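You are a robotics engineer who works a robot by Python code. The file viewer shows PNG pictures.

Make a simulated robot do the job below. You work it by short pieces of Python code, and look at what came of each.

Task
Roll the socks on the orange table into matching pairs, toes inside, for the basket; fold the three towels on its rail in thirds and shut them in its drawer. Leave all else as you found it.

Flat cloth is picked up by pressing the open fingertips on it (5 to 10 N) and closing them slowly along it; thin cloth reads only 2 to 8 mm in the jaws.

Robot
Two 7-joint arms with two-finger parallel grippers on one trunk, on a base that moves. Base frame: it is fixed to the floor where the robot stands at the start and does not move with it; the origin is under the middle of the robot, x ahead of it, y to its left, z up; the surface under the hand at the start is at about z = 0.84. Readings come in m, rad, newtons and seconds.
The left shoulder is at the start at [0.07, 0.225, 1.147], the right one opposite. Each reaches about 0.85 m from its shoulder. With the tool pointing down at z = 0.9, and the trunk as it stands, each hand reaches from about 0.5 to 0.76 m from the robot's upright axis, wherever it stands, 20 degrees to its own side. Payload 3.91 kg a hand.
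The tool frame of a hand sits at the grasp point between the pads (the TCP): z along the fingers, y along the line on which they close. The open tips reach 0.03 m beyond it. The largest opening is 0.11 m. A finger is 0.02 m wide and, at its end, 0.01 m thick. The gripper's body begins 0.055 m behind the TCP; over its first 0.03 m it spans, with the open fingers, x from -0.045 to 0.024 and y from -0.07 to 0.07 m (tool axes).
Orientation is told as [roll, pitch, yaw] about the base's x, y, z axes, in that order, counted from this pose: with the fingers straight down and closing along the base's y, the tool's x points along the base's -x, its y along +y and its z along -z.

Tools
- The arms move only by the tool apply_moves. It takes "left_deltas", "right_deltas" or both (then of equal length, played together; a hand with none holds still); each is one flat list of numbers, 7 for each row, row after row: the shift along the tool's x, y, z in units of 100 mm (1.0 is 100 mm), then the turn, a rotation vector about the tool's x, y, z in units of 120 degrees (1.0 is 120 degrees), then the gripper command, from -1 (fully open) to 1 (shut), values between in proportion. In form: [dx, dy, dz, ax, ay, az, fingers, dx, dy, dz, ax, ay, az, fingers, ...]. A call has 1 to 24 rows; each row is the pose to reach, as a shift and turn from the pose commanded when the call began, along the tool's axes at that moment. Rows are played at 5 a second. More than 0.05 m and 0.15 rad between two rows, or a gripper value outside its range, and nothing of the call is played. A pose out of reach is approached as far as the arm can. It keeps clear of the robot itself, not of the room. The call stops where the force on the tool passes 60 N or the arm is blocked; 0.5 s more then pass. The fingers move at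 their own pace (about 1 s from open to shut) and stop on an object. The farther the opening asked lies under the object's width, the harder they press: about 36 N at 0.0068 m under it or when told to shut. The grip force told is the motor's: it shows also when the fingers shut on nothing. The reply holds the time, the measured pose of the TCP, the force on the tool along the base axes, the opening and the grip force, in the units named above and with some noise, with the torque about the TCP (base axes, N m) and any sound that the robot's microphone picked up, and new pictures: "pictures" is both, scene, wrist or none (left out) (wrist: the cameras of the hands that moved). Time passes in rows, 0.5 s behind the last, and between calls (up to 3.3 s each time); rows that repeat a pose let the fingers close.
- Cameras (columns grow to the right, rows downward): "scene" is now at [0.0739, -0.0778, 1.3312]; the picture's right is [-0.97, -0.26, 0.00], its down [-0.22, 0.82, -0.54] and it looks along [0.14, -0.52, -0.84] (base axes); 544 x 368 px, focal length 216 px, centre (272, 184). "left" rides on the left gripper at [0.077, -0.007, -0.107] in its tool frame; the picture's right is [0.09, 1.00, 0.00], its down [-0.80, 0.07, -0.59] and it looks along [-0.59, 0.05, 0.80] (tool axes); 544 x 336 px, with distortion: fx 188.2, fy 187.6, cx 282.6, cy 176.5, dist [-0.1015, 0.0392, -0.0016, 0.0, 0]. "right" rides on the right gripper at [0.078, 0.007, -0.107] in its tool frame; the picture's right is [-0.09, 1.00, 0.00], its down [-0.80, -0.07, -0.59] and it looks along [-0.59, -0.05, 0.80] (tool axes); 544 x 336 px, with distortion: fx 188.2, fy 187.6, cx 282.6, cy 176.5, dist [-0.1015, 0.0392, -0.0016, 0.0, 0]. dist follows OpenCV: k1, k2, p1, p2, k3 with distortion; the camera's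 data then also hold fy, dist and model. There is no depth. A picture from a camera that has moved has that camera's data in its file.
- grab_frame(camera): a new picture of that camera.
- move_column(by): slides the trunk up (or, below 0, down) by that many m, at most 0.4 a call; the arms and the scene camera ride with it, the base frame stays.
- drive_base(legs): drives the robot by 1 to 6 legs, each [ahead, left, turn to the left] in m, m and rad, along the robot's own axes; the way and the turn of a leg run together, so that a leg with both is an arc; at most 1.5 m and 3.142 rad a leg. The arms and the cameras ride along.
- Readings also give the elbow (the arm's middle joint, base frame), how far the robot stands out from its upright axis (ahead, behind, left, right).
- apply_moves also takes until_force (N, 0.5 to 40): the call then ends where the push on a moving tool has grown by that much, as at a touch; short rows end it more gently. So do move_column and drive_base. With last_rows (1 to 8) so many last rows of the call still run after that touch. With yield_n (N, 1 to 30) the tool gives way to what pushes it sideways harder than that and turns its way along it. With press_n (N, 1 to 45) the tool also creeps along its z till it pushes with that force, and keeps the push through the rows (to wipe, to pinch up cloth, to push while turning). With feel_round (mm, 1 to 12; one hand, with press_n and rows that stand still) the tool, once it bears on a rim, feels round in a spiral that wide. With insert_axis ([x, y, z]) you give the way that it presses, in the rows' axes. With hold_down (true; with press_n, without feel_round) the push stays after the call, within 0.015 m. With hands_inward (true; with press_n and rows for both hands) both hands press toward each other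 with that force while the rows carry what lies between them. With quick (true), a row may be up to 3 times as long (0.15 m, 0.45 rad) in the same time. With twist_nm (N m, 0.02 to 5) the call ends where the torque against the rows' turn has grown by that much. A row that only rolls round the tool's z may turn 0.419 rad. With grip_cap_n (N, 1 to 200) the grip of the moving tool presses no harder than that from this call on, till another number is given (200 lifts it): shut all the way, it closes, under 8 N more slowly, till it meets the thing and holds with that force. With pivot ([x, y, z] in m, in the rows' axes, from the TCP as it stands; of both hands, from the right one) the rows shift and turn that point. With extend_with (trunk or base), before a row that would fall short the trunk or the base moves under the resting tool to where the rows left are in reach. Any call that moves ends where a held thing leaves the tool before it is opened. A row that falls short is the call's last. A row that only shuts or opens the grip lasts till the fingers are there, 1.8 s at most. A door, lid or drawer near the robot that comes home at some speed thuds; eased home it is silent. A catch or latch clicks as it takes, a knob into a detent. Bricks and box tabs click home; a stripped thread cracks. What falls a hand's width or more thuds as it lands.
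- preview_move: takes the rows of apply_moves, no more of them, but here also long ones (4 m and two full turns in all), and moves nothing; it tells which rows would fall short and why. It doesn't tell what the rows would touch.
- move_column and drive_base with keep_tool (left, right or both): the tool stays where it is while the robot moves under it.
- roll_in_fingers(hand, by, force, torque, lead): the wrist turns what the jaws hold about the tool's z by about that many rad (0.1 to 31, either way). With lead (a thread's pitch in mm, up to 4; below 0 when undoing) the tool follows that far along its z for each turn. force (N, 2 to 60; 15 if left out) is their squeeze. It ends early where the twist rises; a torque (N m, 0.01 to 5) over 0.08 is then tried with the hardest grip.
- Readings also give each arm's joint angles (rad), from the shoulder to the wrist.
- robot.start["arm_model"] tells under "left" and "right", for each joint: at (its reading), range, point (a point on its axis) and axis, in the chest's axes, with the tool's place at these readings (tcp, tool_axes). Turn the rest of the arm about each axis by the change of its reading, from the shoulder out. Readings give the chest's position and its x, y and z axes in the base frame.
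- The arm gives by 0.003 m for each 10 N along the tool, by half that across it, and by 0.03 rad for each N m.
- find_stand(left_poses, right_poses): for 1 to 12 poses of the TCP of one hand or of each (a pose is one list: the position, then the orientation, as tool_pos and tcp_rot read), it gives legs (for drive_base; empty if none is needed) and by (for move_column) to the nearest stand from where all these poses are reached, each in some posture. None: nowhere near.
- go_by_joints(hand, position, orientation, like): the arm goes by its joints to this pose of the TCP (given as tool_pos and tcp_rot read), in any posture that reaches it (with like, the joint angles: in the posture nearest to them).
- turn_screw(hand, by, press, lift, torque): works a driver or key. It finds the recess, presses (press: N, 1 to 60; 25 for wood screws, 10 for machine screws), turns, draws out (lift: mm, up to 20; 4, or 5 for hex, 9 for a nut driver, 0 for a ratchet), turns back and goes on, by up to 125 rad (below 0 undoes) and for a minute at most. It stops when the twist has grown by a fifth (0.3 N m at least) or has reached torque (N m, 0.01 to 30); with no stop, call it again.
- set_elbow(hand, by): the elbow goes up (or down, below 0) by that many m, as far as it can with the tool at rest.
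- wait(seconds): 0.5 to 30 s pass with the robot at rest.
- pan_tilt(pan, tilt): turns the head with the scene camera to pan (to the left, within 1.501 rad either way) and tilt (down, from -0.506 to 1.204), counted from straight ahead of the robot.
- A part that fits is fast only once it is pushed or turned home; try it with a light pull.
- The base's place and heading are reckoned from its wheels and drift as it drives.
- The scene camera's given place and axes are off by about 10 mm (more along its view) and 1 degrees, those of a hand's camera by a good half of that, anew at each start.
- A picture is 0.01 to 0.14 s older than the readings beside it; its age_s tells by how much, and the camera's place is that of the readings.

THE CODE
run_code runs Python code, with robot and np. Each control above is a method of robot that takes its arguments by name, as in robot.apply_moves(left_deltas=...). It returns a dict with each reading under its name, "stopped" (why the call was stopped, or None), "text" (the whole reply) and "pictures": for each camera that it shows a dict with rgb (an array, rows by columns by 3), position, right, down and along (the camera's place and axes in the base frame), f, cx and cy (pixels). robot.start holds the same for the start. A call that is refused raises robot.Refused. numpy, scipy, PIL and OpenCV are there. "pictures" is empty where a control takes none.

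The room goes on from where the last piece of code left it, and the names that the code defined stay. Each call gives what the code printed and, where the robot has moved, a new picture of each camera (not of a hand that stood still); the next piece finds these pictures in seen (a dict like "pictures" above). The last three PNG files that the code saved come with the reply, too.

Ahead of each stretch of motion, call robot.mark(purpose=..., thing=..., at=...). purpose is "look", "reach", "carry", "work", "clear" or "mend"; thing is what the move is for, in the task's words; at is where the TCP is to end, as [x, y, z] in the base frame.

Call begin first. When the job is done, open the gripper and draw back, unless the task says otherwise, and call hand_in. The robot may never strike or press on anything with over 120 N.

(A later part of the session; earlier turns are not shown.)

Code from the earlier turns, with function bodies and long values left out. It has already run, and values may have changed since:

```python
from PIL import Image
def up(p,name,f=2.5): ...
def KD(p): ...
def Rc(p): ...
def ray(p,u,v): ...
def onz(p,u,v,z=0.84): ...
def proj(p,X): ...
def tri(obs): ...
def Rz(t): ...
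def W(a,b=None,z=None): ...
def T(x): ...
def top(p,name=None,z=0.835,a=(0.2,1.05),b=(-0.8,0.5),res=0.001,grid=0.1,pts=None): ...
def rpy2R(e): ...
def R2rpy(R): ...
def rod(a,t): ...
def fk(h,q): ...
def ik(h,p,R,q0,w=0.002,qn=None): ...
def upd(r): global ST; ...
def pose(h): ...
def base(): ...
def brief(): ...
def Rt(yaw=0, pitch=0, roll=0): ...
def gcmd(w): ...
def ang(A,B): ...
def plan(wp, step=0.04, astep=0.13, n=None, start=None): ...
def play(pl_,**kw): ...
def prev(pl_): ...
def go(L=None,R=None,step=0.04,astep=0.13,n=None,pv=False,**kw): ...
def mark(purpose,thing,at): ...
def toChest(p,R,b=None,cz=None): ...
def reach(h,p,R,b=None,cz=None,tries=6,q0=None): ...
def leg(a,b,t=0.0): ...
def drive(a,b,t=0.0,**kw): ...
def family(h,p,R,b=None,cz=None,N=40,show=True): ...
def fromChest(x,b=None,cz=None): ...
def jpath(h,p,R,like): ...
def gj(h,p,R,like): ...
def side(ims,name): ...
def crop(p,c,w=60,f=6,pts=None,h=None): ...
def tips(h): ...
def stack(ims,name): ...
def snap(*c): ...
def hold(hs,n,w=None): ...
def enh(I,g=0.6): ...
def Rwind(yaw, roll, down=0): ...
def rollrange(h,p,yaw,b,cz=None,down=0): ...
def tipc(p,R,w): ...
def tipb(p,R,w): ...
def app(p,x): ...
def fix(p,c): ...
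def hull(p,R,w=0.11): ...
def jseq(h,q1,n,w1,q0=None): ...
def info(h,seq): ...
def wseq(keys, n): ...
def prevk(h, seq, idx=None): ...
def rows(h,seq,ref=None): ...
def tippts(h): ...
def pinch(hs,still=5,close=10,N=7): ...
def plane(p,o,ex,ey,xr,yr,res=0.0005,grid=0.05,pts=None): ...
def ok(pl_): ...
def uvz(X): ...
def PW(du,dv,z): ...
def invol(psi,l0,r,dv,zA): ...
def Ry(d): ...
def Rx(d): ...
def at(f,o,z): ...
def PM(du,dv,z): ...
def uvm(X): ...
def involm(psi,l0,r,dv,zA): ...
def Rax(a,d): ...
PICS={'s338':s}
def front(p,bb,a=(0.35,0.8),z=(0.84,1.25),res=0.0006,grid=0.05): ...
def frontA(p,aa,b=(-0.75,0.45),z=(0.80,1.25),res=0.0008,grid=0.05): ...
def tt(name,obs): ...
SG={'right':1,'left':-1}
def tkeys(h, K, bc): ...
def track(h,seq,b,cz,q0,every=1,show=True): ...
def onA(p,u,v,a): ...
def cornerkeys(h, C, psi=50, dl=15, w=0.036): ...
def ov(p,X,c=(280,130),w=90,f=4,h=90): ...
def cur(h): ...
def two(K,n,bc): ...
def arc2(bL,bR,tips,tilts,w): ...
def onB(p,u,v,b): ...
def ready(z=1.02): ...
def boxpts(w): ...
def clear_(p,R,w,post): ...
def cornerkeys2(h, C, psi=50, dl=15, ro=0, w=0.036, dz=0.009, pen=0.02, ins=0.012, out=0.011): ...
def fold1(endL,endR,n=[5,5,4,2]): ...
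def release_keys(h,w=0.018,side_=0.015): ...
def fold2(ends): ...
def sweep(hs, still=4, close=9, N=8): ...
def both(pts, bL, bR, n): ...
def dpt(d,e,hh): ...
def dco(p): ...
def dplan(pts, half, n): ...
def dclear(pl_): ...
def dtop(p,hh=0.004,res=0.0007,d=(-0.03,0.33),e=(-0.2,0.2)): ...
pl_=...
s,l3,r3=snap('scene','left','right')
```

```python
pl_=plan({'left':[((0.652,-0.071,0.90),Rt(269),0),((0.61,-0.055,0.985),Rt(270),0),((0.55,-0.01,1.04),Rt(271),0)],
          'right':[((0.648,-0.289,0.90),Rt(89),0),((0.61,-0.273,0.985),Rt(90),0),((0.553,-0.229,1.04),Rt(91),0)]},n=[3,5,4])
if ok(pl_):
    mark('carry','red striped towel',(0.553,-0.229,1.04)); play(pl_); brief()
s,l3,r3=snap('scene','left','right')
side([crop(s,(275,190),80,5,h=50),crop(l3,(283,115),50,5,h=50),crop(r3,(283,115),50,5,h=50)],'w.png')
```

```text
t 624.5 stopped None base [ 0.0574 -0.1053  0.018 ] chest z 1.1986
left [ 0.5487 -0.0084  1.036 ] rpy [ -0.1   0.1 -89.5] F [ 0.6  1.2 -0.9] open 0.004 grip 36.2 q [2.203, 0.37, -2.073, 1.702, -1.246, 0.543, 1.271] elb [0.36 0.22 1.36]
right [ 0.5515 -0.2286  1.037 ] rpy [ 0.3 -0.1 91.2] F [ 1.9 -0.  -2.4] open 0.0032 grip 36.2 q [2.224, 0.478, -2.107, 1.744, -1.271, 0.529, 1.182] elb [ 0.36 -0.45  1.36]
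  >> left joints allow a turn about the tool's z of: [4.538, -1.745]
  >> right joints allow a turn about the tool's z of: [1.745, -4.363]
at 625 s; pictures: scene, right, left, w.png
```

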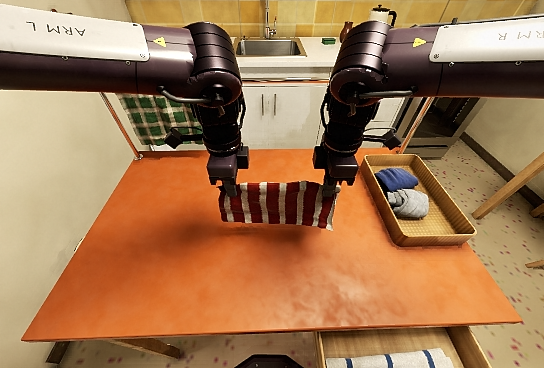

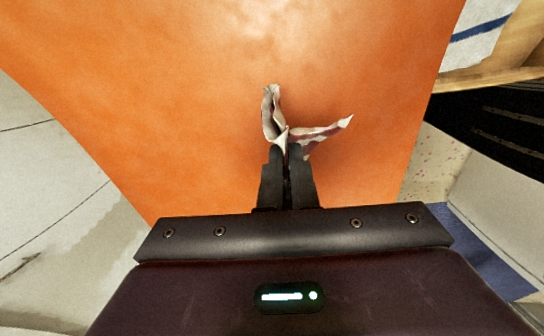

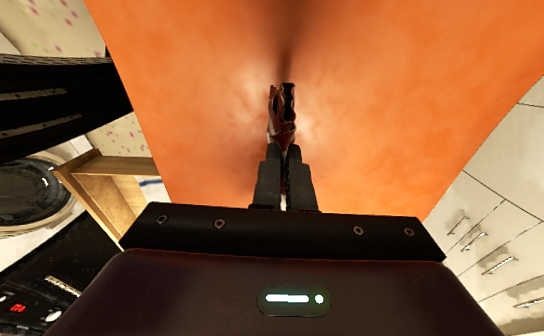

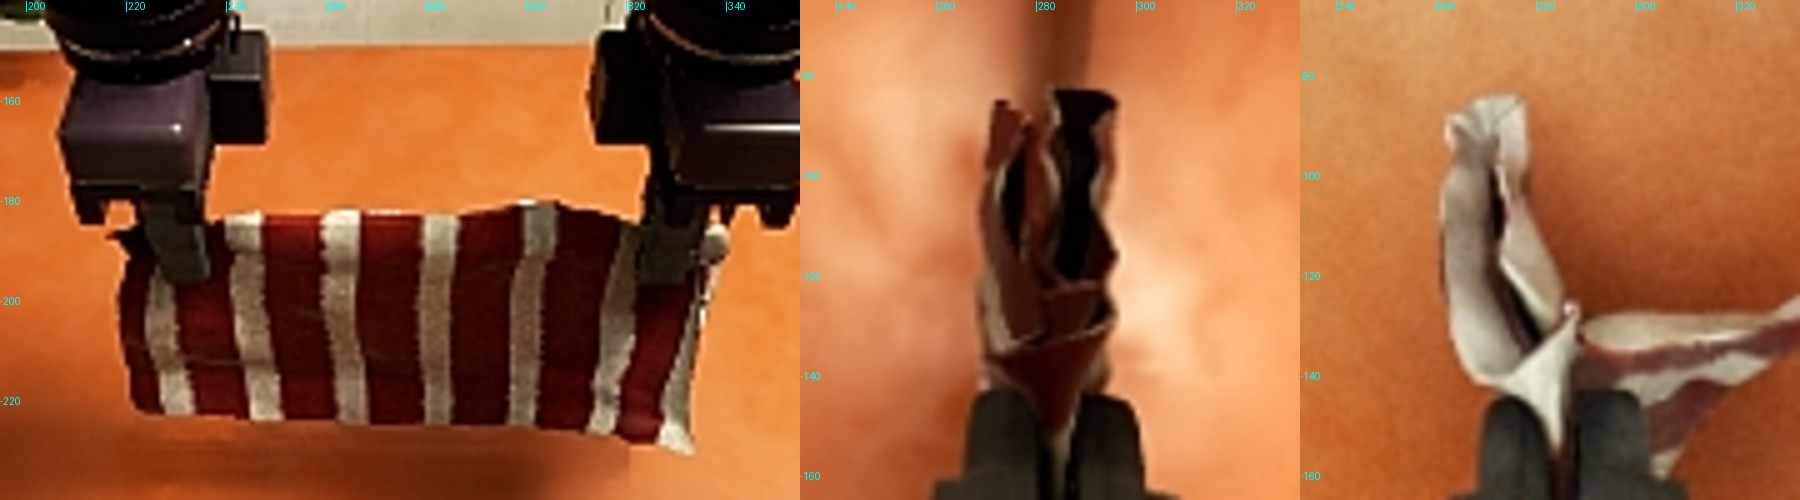

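```python
s,l3,r3=snap('scene','left','right')
side([crop(s,(275,190),80,5,h=50),crop(l3,(283,115),50,5,h=50),crop(r3,(305,125),60,5,h=50)],'w.png')
```

```text
at 626 s; pictures: w.png
```

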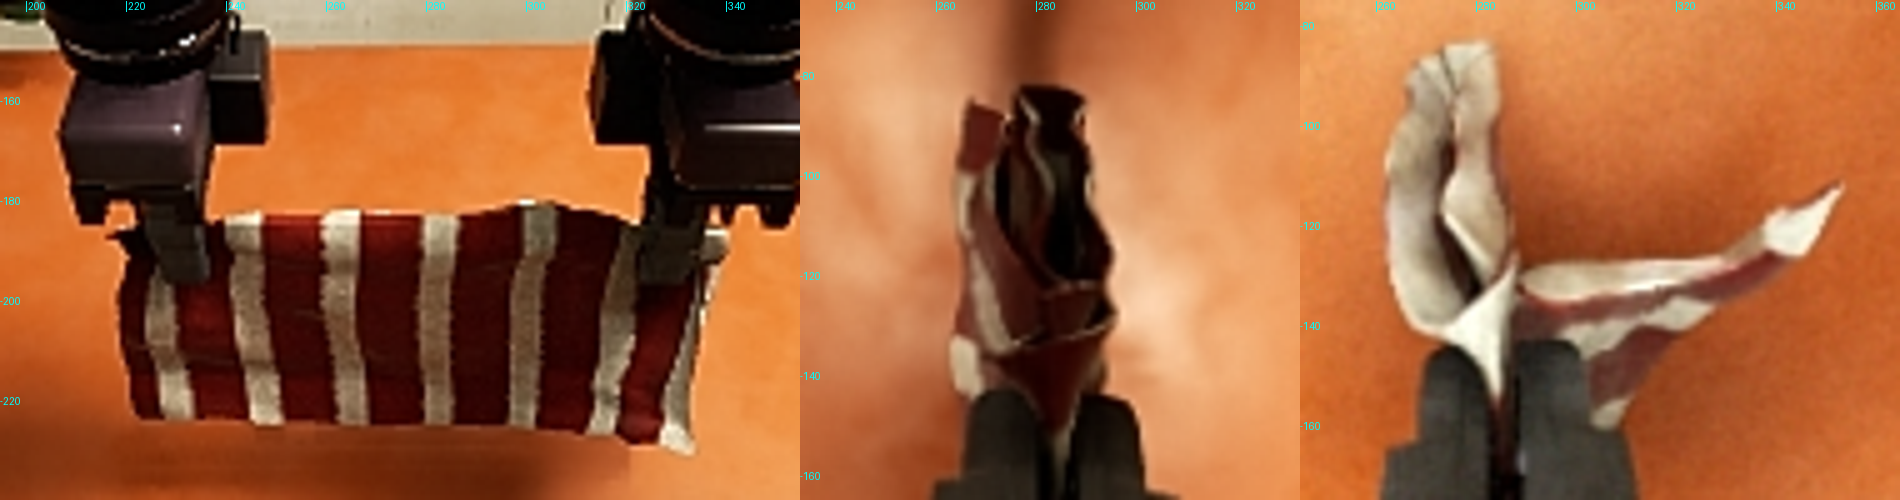

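```python
mark('carry','red striped towel',(0.245,-0.51,1.037))
drive(-0.25,-0.39);brief()
s,l3,r3=snap('scene','left','right');PICS['r']=[s,l3,r3]
side([dtop(p_,0.018) for p_ in (s,l3,r3)],'t.png')
side([dtop(p_,0.095,d=(-0.06,0.3),e=(-0.22,0.22),res=0.0008) for p_ in (s,l3,r3)],'w.png')
```

```text
t 629.1 stopped None base [-0.2423 -0.3812 -0.004 ] chest z 1.1986
left [ 0.2461 -0.2955  1.0366] rpy [  0.    0.1 -90.1] F [ 0.5 -0.8 -1.6] open 0.004 grip 36.2 q [2.203, 0.37, -2.073, 1.703, -1.246, 0.541, 1.271] elb [ 0.06 -0.07  1.36]
right [ 0.2465 -0.5156  1.0372] rpy [ 0.3 -0.1 90.5] F [ 1.1  0.1 -0.6] open 0.0032 grip 35.7 q [2.224, 0.478, -2.107, 1.745, -1.269, 0.527, 1.182] elb [ 0.05 -0.73  1.36]
at 629 s; pictures: scene, right, left, t.png, w.png
```

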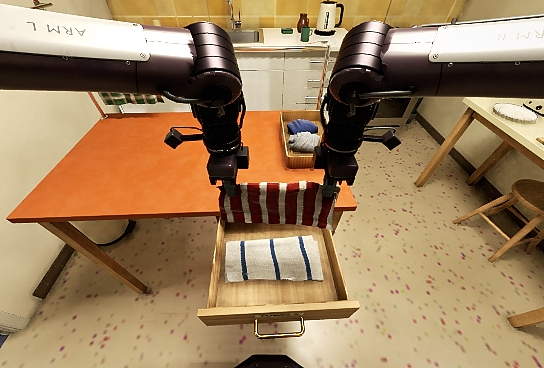

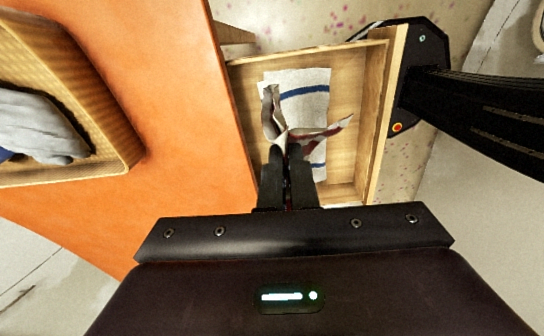

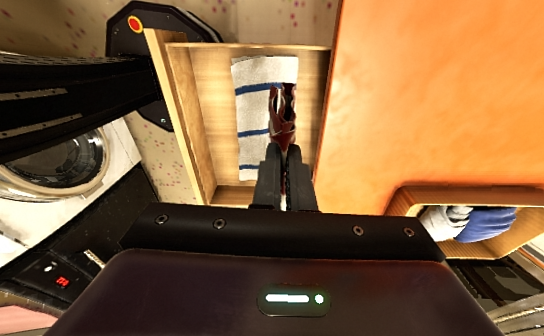

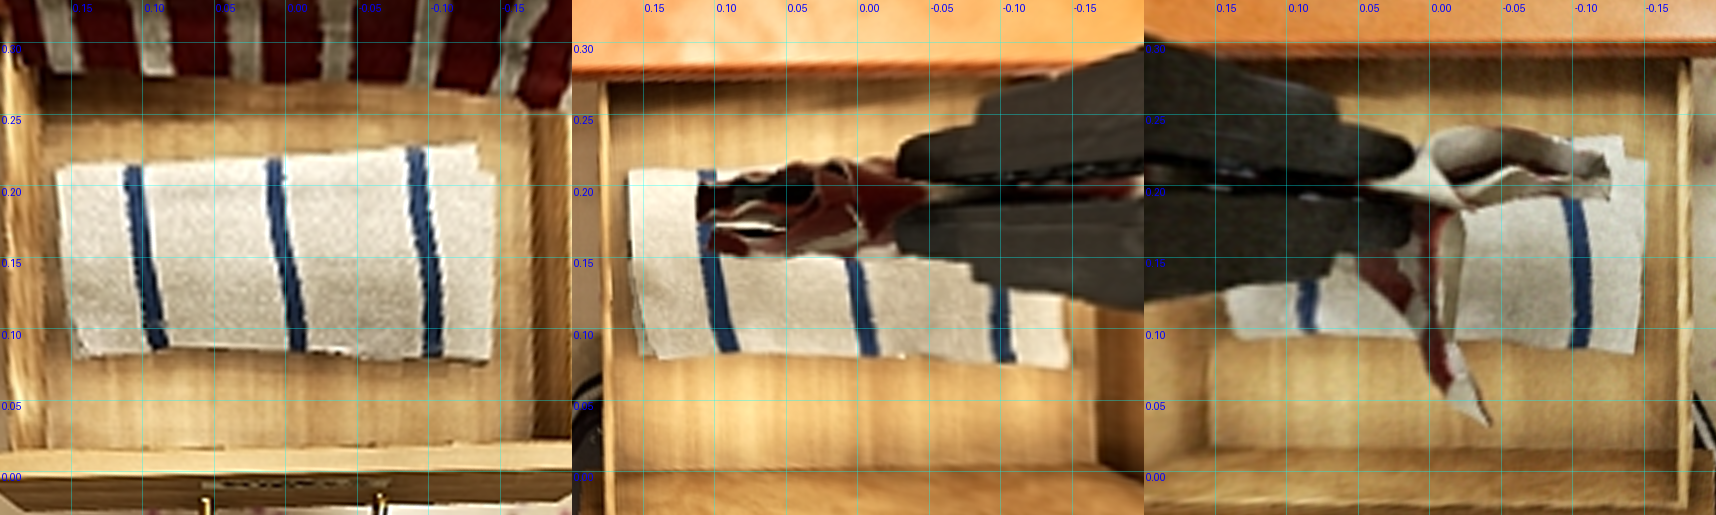

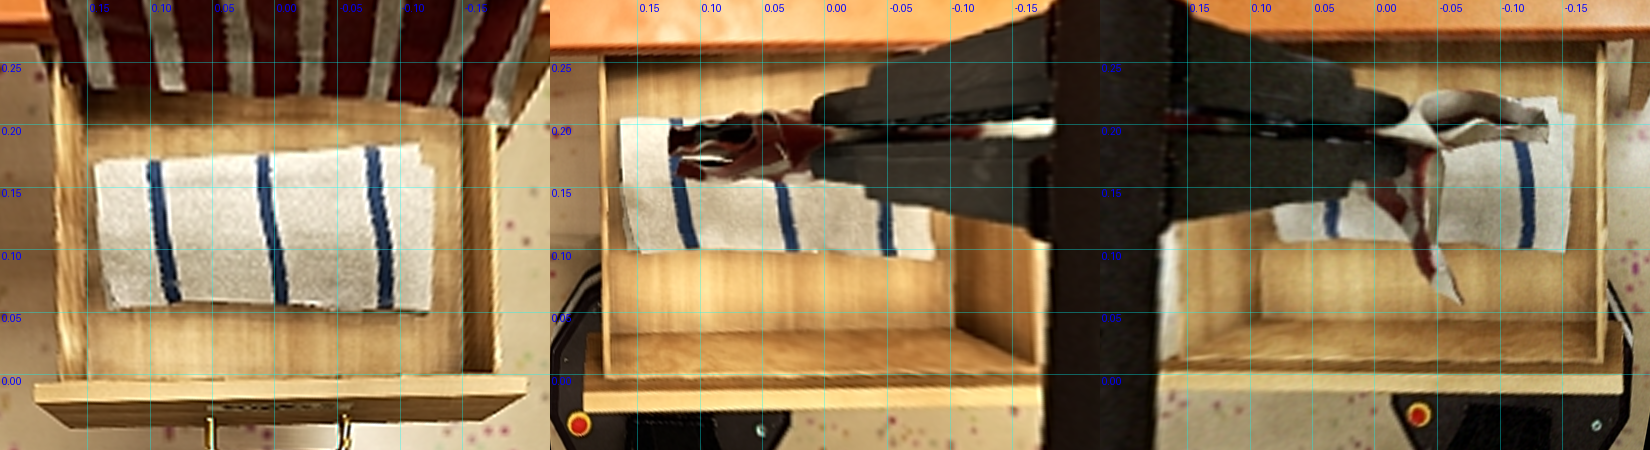

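```python
DO=np.array([0.073,-0.403,0.705])
pl_=dplan([(0.10,0.004,0.22,0,0),(0.066,0.004,0.145,0,0),(0.074,0.004,0.118,0,0),(0.125,0.004,0.066,6,0),(0.168,0.004,0.032,12,0)],0.110,[5,3,2,3,4])
info('left',pl_['left']);dclear(pl_)
if ok(pl_):
    mark('carry','red striped towel',pl_['right'][-1][0]); play(pl_); brief()
s,l3,r3=snap('scene','left','right')
side([crop(l3,(240,130),110,4,h=70),crop(r3,(326,130),110,4,h=70)],'w.png')
dtop(s,0.025).save('t.png')
```

```text
left 17 max step 0.031 max turn 0.035 lowest 0.735
clearance front, sides, table, floor [0.046 0.036 0.031 0.029]
t 635.3 stopped None base [-0.2424 -0.3814 -0.004 ] chest z 1.1987
left [ 0.2333 -0.2846  0.7658] rpy [ 12.   0. -88.] F [-0.2  0.7 -2. ] open 0.004 grip 35.8 q [1.6, 0.38, -2.206, 1.684, -0.892, -0.246, 1.309] elb [ 0.11 -0.06  1.2 ]
right [ 0.2411 -0.5026  0.7651] rpy [-11.8  -0.1  92.3] F [-0.3 -2.8 -0.7] open 0.0032 grip 36.0 q [1.6, 0.443, -2.208, 1.681, -0.864, -0.232, 1.166] elb [ 0.11 -0.72  1.2 ]
  >> left joints allow a turn about the tool's z of: [4.538, -1.92]
  >> right joints allow a turn about the tool's z of: [2.094, -4.363]
at 635 s; pictures: scene, right, left, w.png, t.png
```

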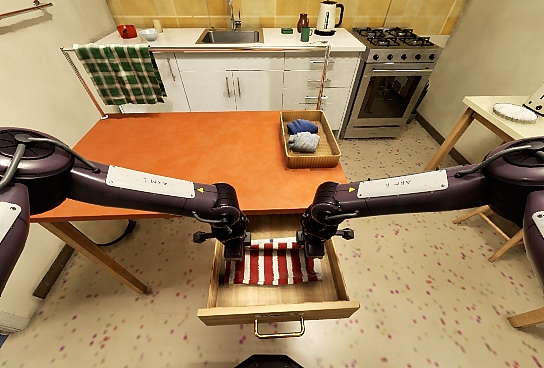

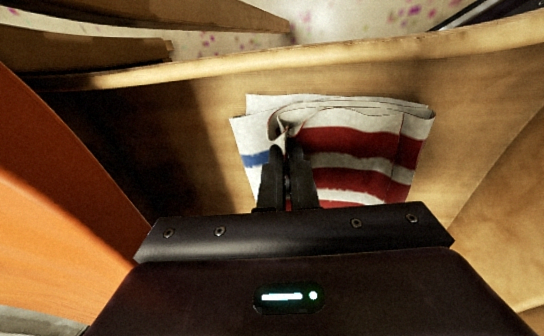

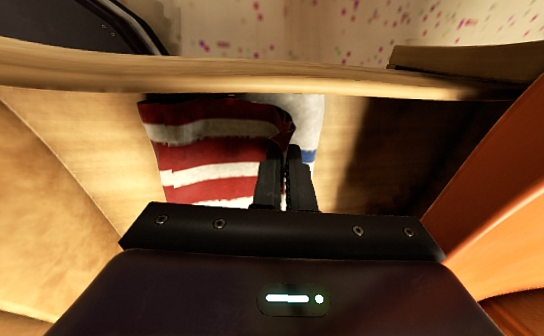

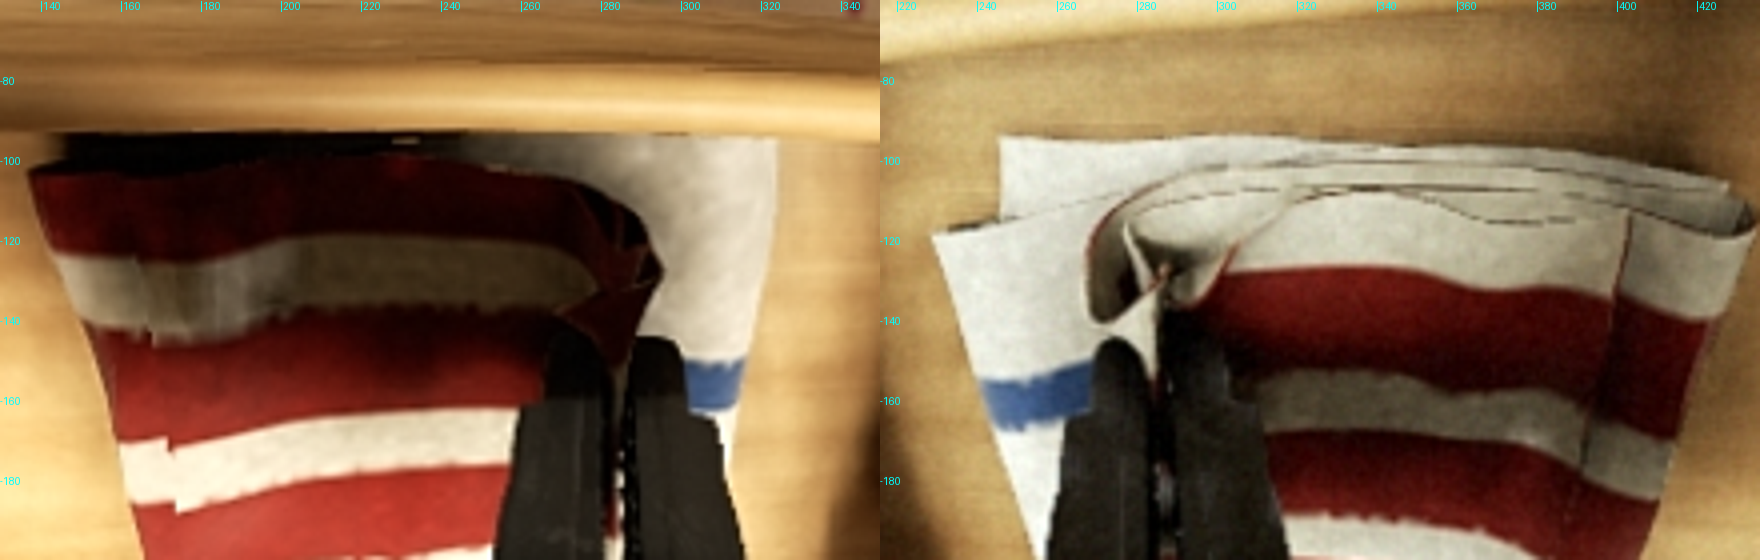

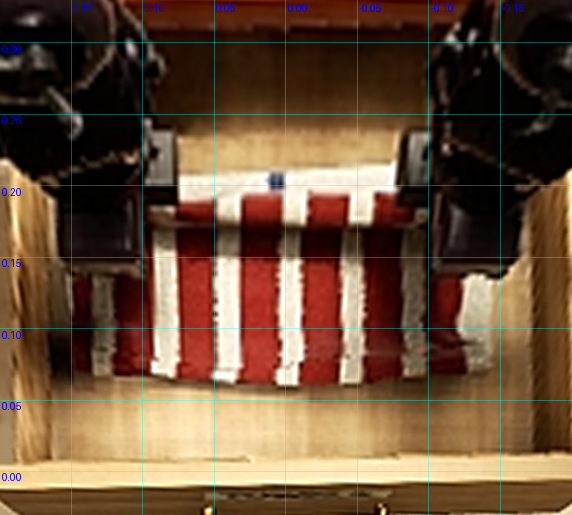

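```python
pl_=dplan([(0.174,0.004,0.035,14,0.02),(0.189,0.004,0.039,17,0.038),(0.19,0.004,0.065,17,0.038),(0.175,0.004,0.13,14,0.038),(0.17,0.004,0.20,14,0.036)],0.110,[3,3,2,3,3])
info('left',pl_['left']);dclear(pl_)
if ok(pl_):
    mark('clear','red striped towel',pl_['right'][-1][0]); play(pl_); brief()
s,l3,r3=snap('scene','left','right')
side([dtop(p_,0.028) for p_ in (s,l3,r3)],'t.png')
side([crop(l3,(240,110),70,5,h=60),crop(r3,(326,110),70,5,h=60)],'w.png')
```

```text
left 14 max step 0.024 max turn 0.017 lowest 0.735
clearance front, sides, table, floor [0.071 0.036 0.018 0.029]
t 638.9 stopped None base [-0.2424 -0.3814 -0.004 ] chest z 1.1986
left [ 0.2316 -0.2821  0.934 ] rpy [ 14.1  -0.3 -87.6] F [ 0.   0.  -1.6] open 0.0352 grip 0.0 q [1.894, 0.536, -1.963, 1.951, -1.222, -0.073, 1.431] elb [ 0.08 -0.02  1.28]
right [ 0.2392 -0.5025  0.9342] rpy [-13.9   0.2  91.9] F [ 1.2 -1.7 -1. ] open 0.035 grip 0.0 q [1.922, 0.581, -2.005, 1.948, -1.183, -0.054, 1.304] elb [ 0.07 -0.76  1.28]
  >> left joints allow a turn about the tool's z of: [4.712, -1.571]
  >> right joints allow a turn about the tool's z of: [1.745, -4.538]
at 639 s; pictures: scene, right, left, t.png, w.png
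```

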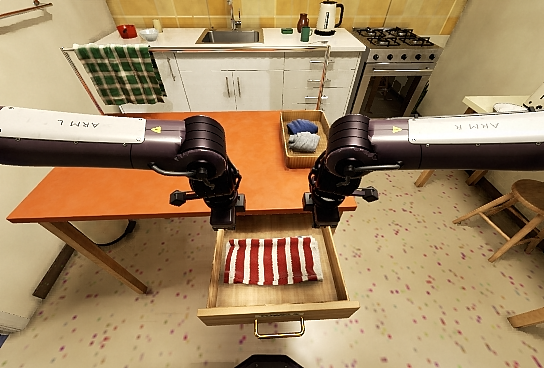

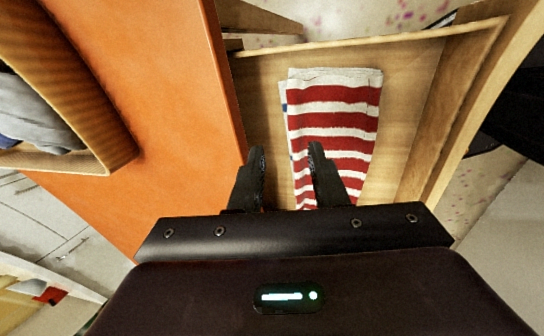

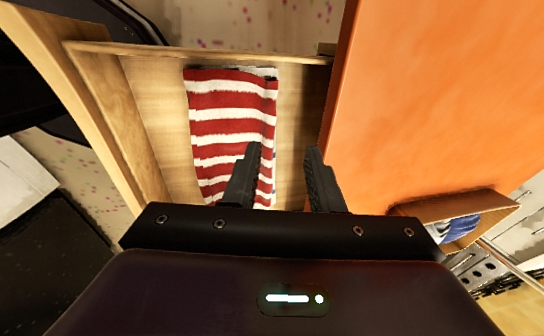

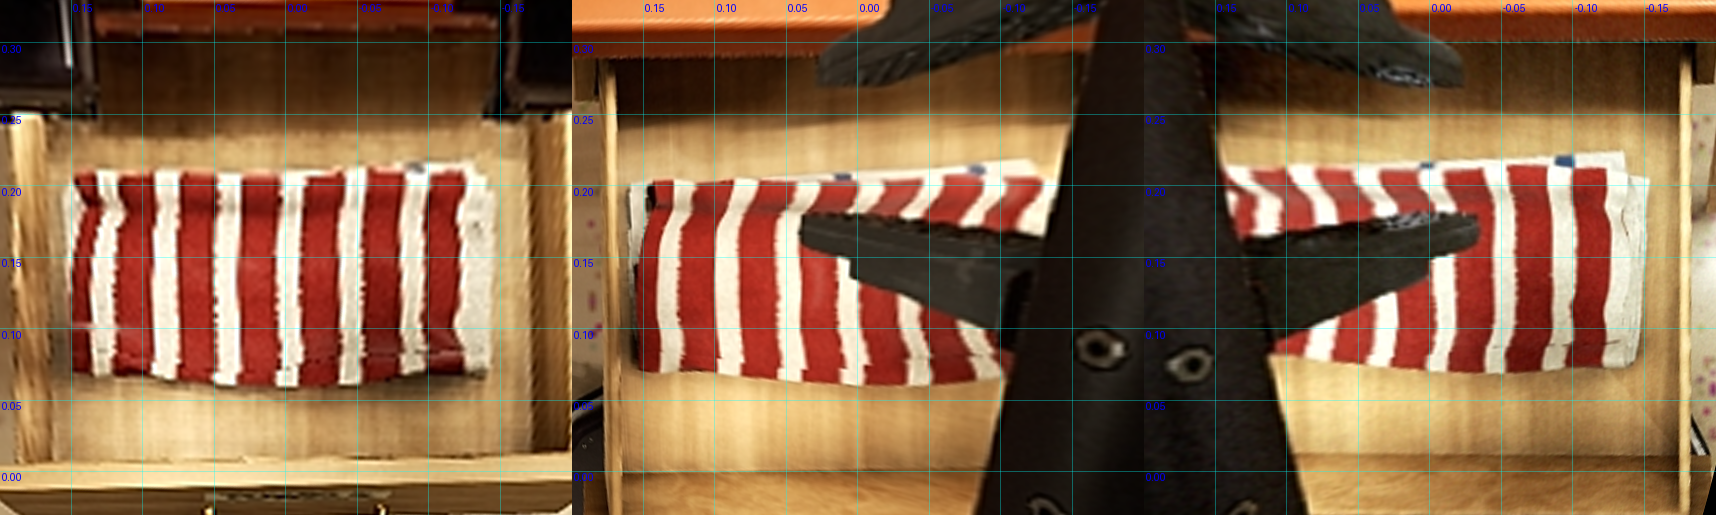

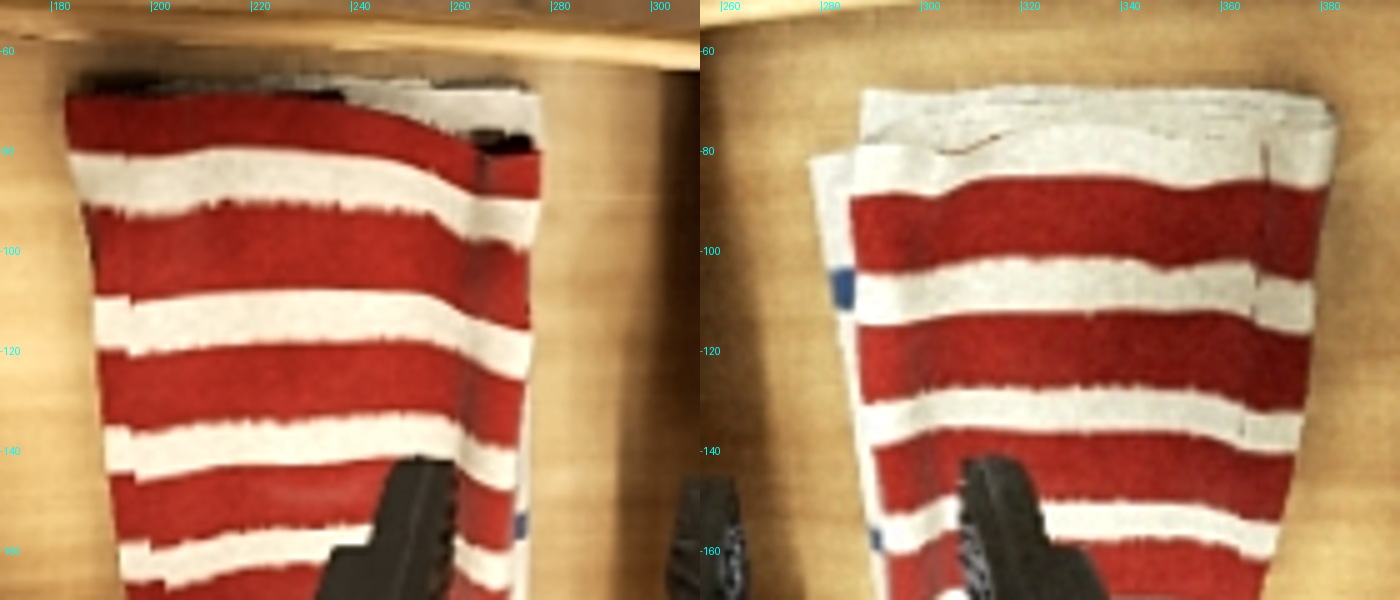

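```python
b0=base();P={}
for h,bo in (('left',0.27),('right',-0.14)):
    s_=SG[h];c=cur(h);print(c)
    tgt=np.array([b0[0]+0.62,b0[1]+bo,1.02])
    pm=(c[0]+tgt)/2+[0.0,-s_*0.02,0.02]
    P[h]=[(pm,Rwind(s_*65,s_*85,55),0.036),(tgt,Rwind(s_*45,0,15),0.036)]
pl_=plan(P,astep=0.14);info('left',pl_['left']);info('right',pl_['right'])
if ok(pl_):
    mark('reach','green checked towel',(0.71,0.01,1.02)); play(pl_)
    drive(0.09,0.15); brief()
s,l,r_=snap('scene','left','right');PICS['u']=[s,l,r_]
Image.fromarray(s['rgb']).resize((1088,736),Image.BICUBIC).save('s.png')
side([Image.fromarray(l['rgb']).resize((816,504),Image.BICUBIC),Image.fromarray(r_['rgb']).resize((816,504),Image.BICUBIC)],'w.png')
```

```text
(array([ 0.2316, -0.2821,  0.934 ]), np.float64(1.2539468847482615), np.float64(-91.17622199850689), np.float64(75.90238612401595), np.float64(0.036))
(array([ 0.2392, -0.5025,  0.9342]), np.float64(1.2090879152899399), np.float64(89.28566987221731), np.float64(76.07608555121386), np.float64(0.036))
left 21 max step 0.017 max turn 0.132 lowest 0.905
right 21 max step 0.012 max turn 0.132 lowest 0.906
t 648.2 stopped None base [ 0.1052  0.1431 -0.002 ] chest z 1.1989
left [0.7256 0.41   1.0193] rpy [ -0.3  74.9 134.6] F [-2.3  0.4 -2.2] open 0.0352 grip 0.0 q [1.73, 1.29, -2.126, 1.688, 0.12, 0.382, -1.686] elb [0.27 0.65 1.2 ]
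right [0.724  0.0022 1.0204] rpy [   0.7   75.  -134.3] F [ 1.7 -1.5 -3. ] open 0.035 grip 0.2 q [1.714, 1.059, -2.129, 1.826, 0.176, 0.038, -1.625] elb [ 0.33 -0.34  1.21]
at 648 s; pictures: scene, right, left, s.png, w.png
```

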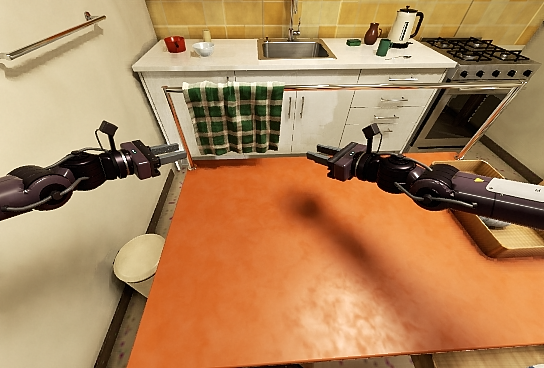

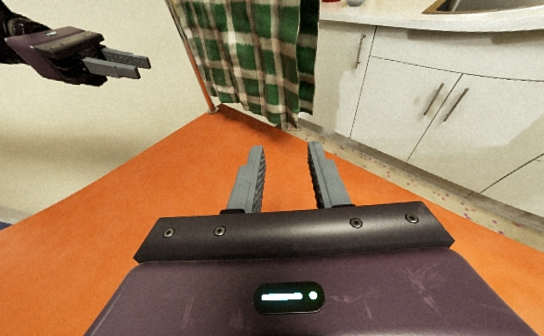

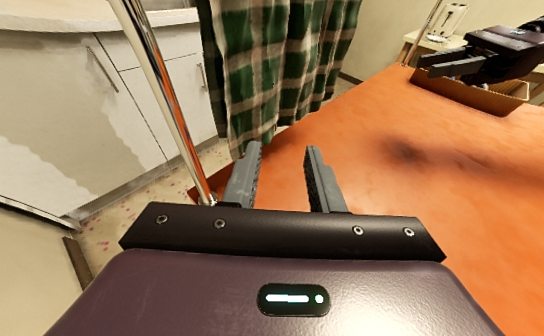

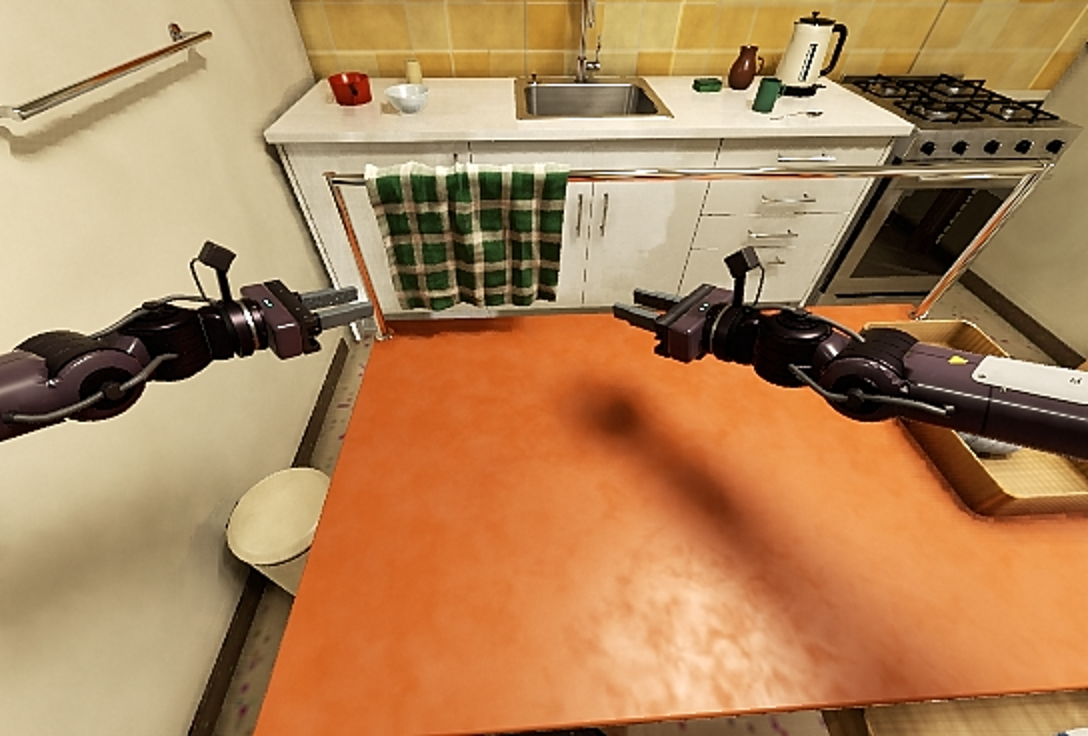

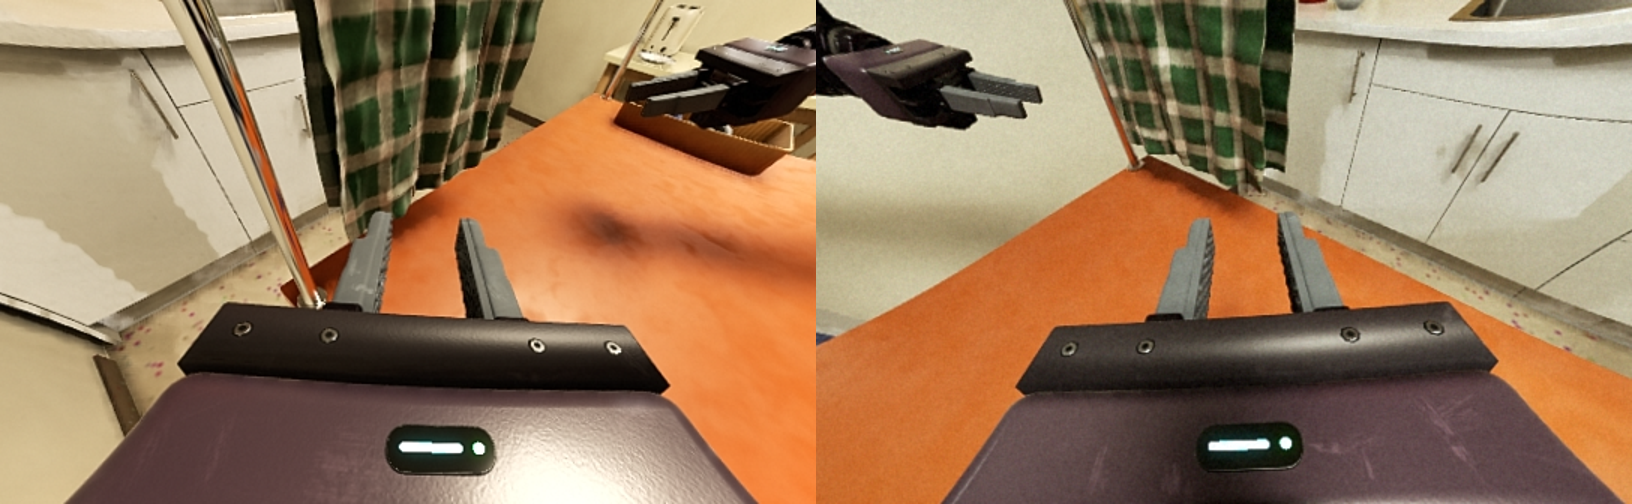

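```python
side([enh(crop(l,(228,165),35,9,h=50),0.7),enh(crop(r_,(298,115),25,12,h=30),0.7),enh(crop(l,(320,95),25,10,h=25),0.7)],'w.png')
side([enh(crop(s,(237,153),52,10,h=22),0.7),enh(crop(r_,(220,97),22,12,h=22),0.7)],'f.png')
```

```text
at 648 s; pictures: w.png, f.png
```

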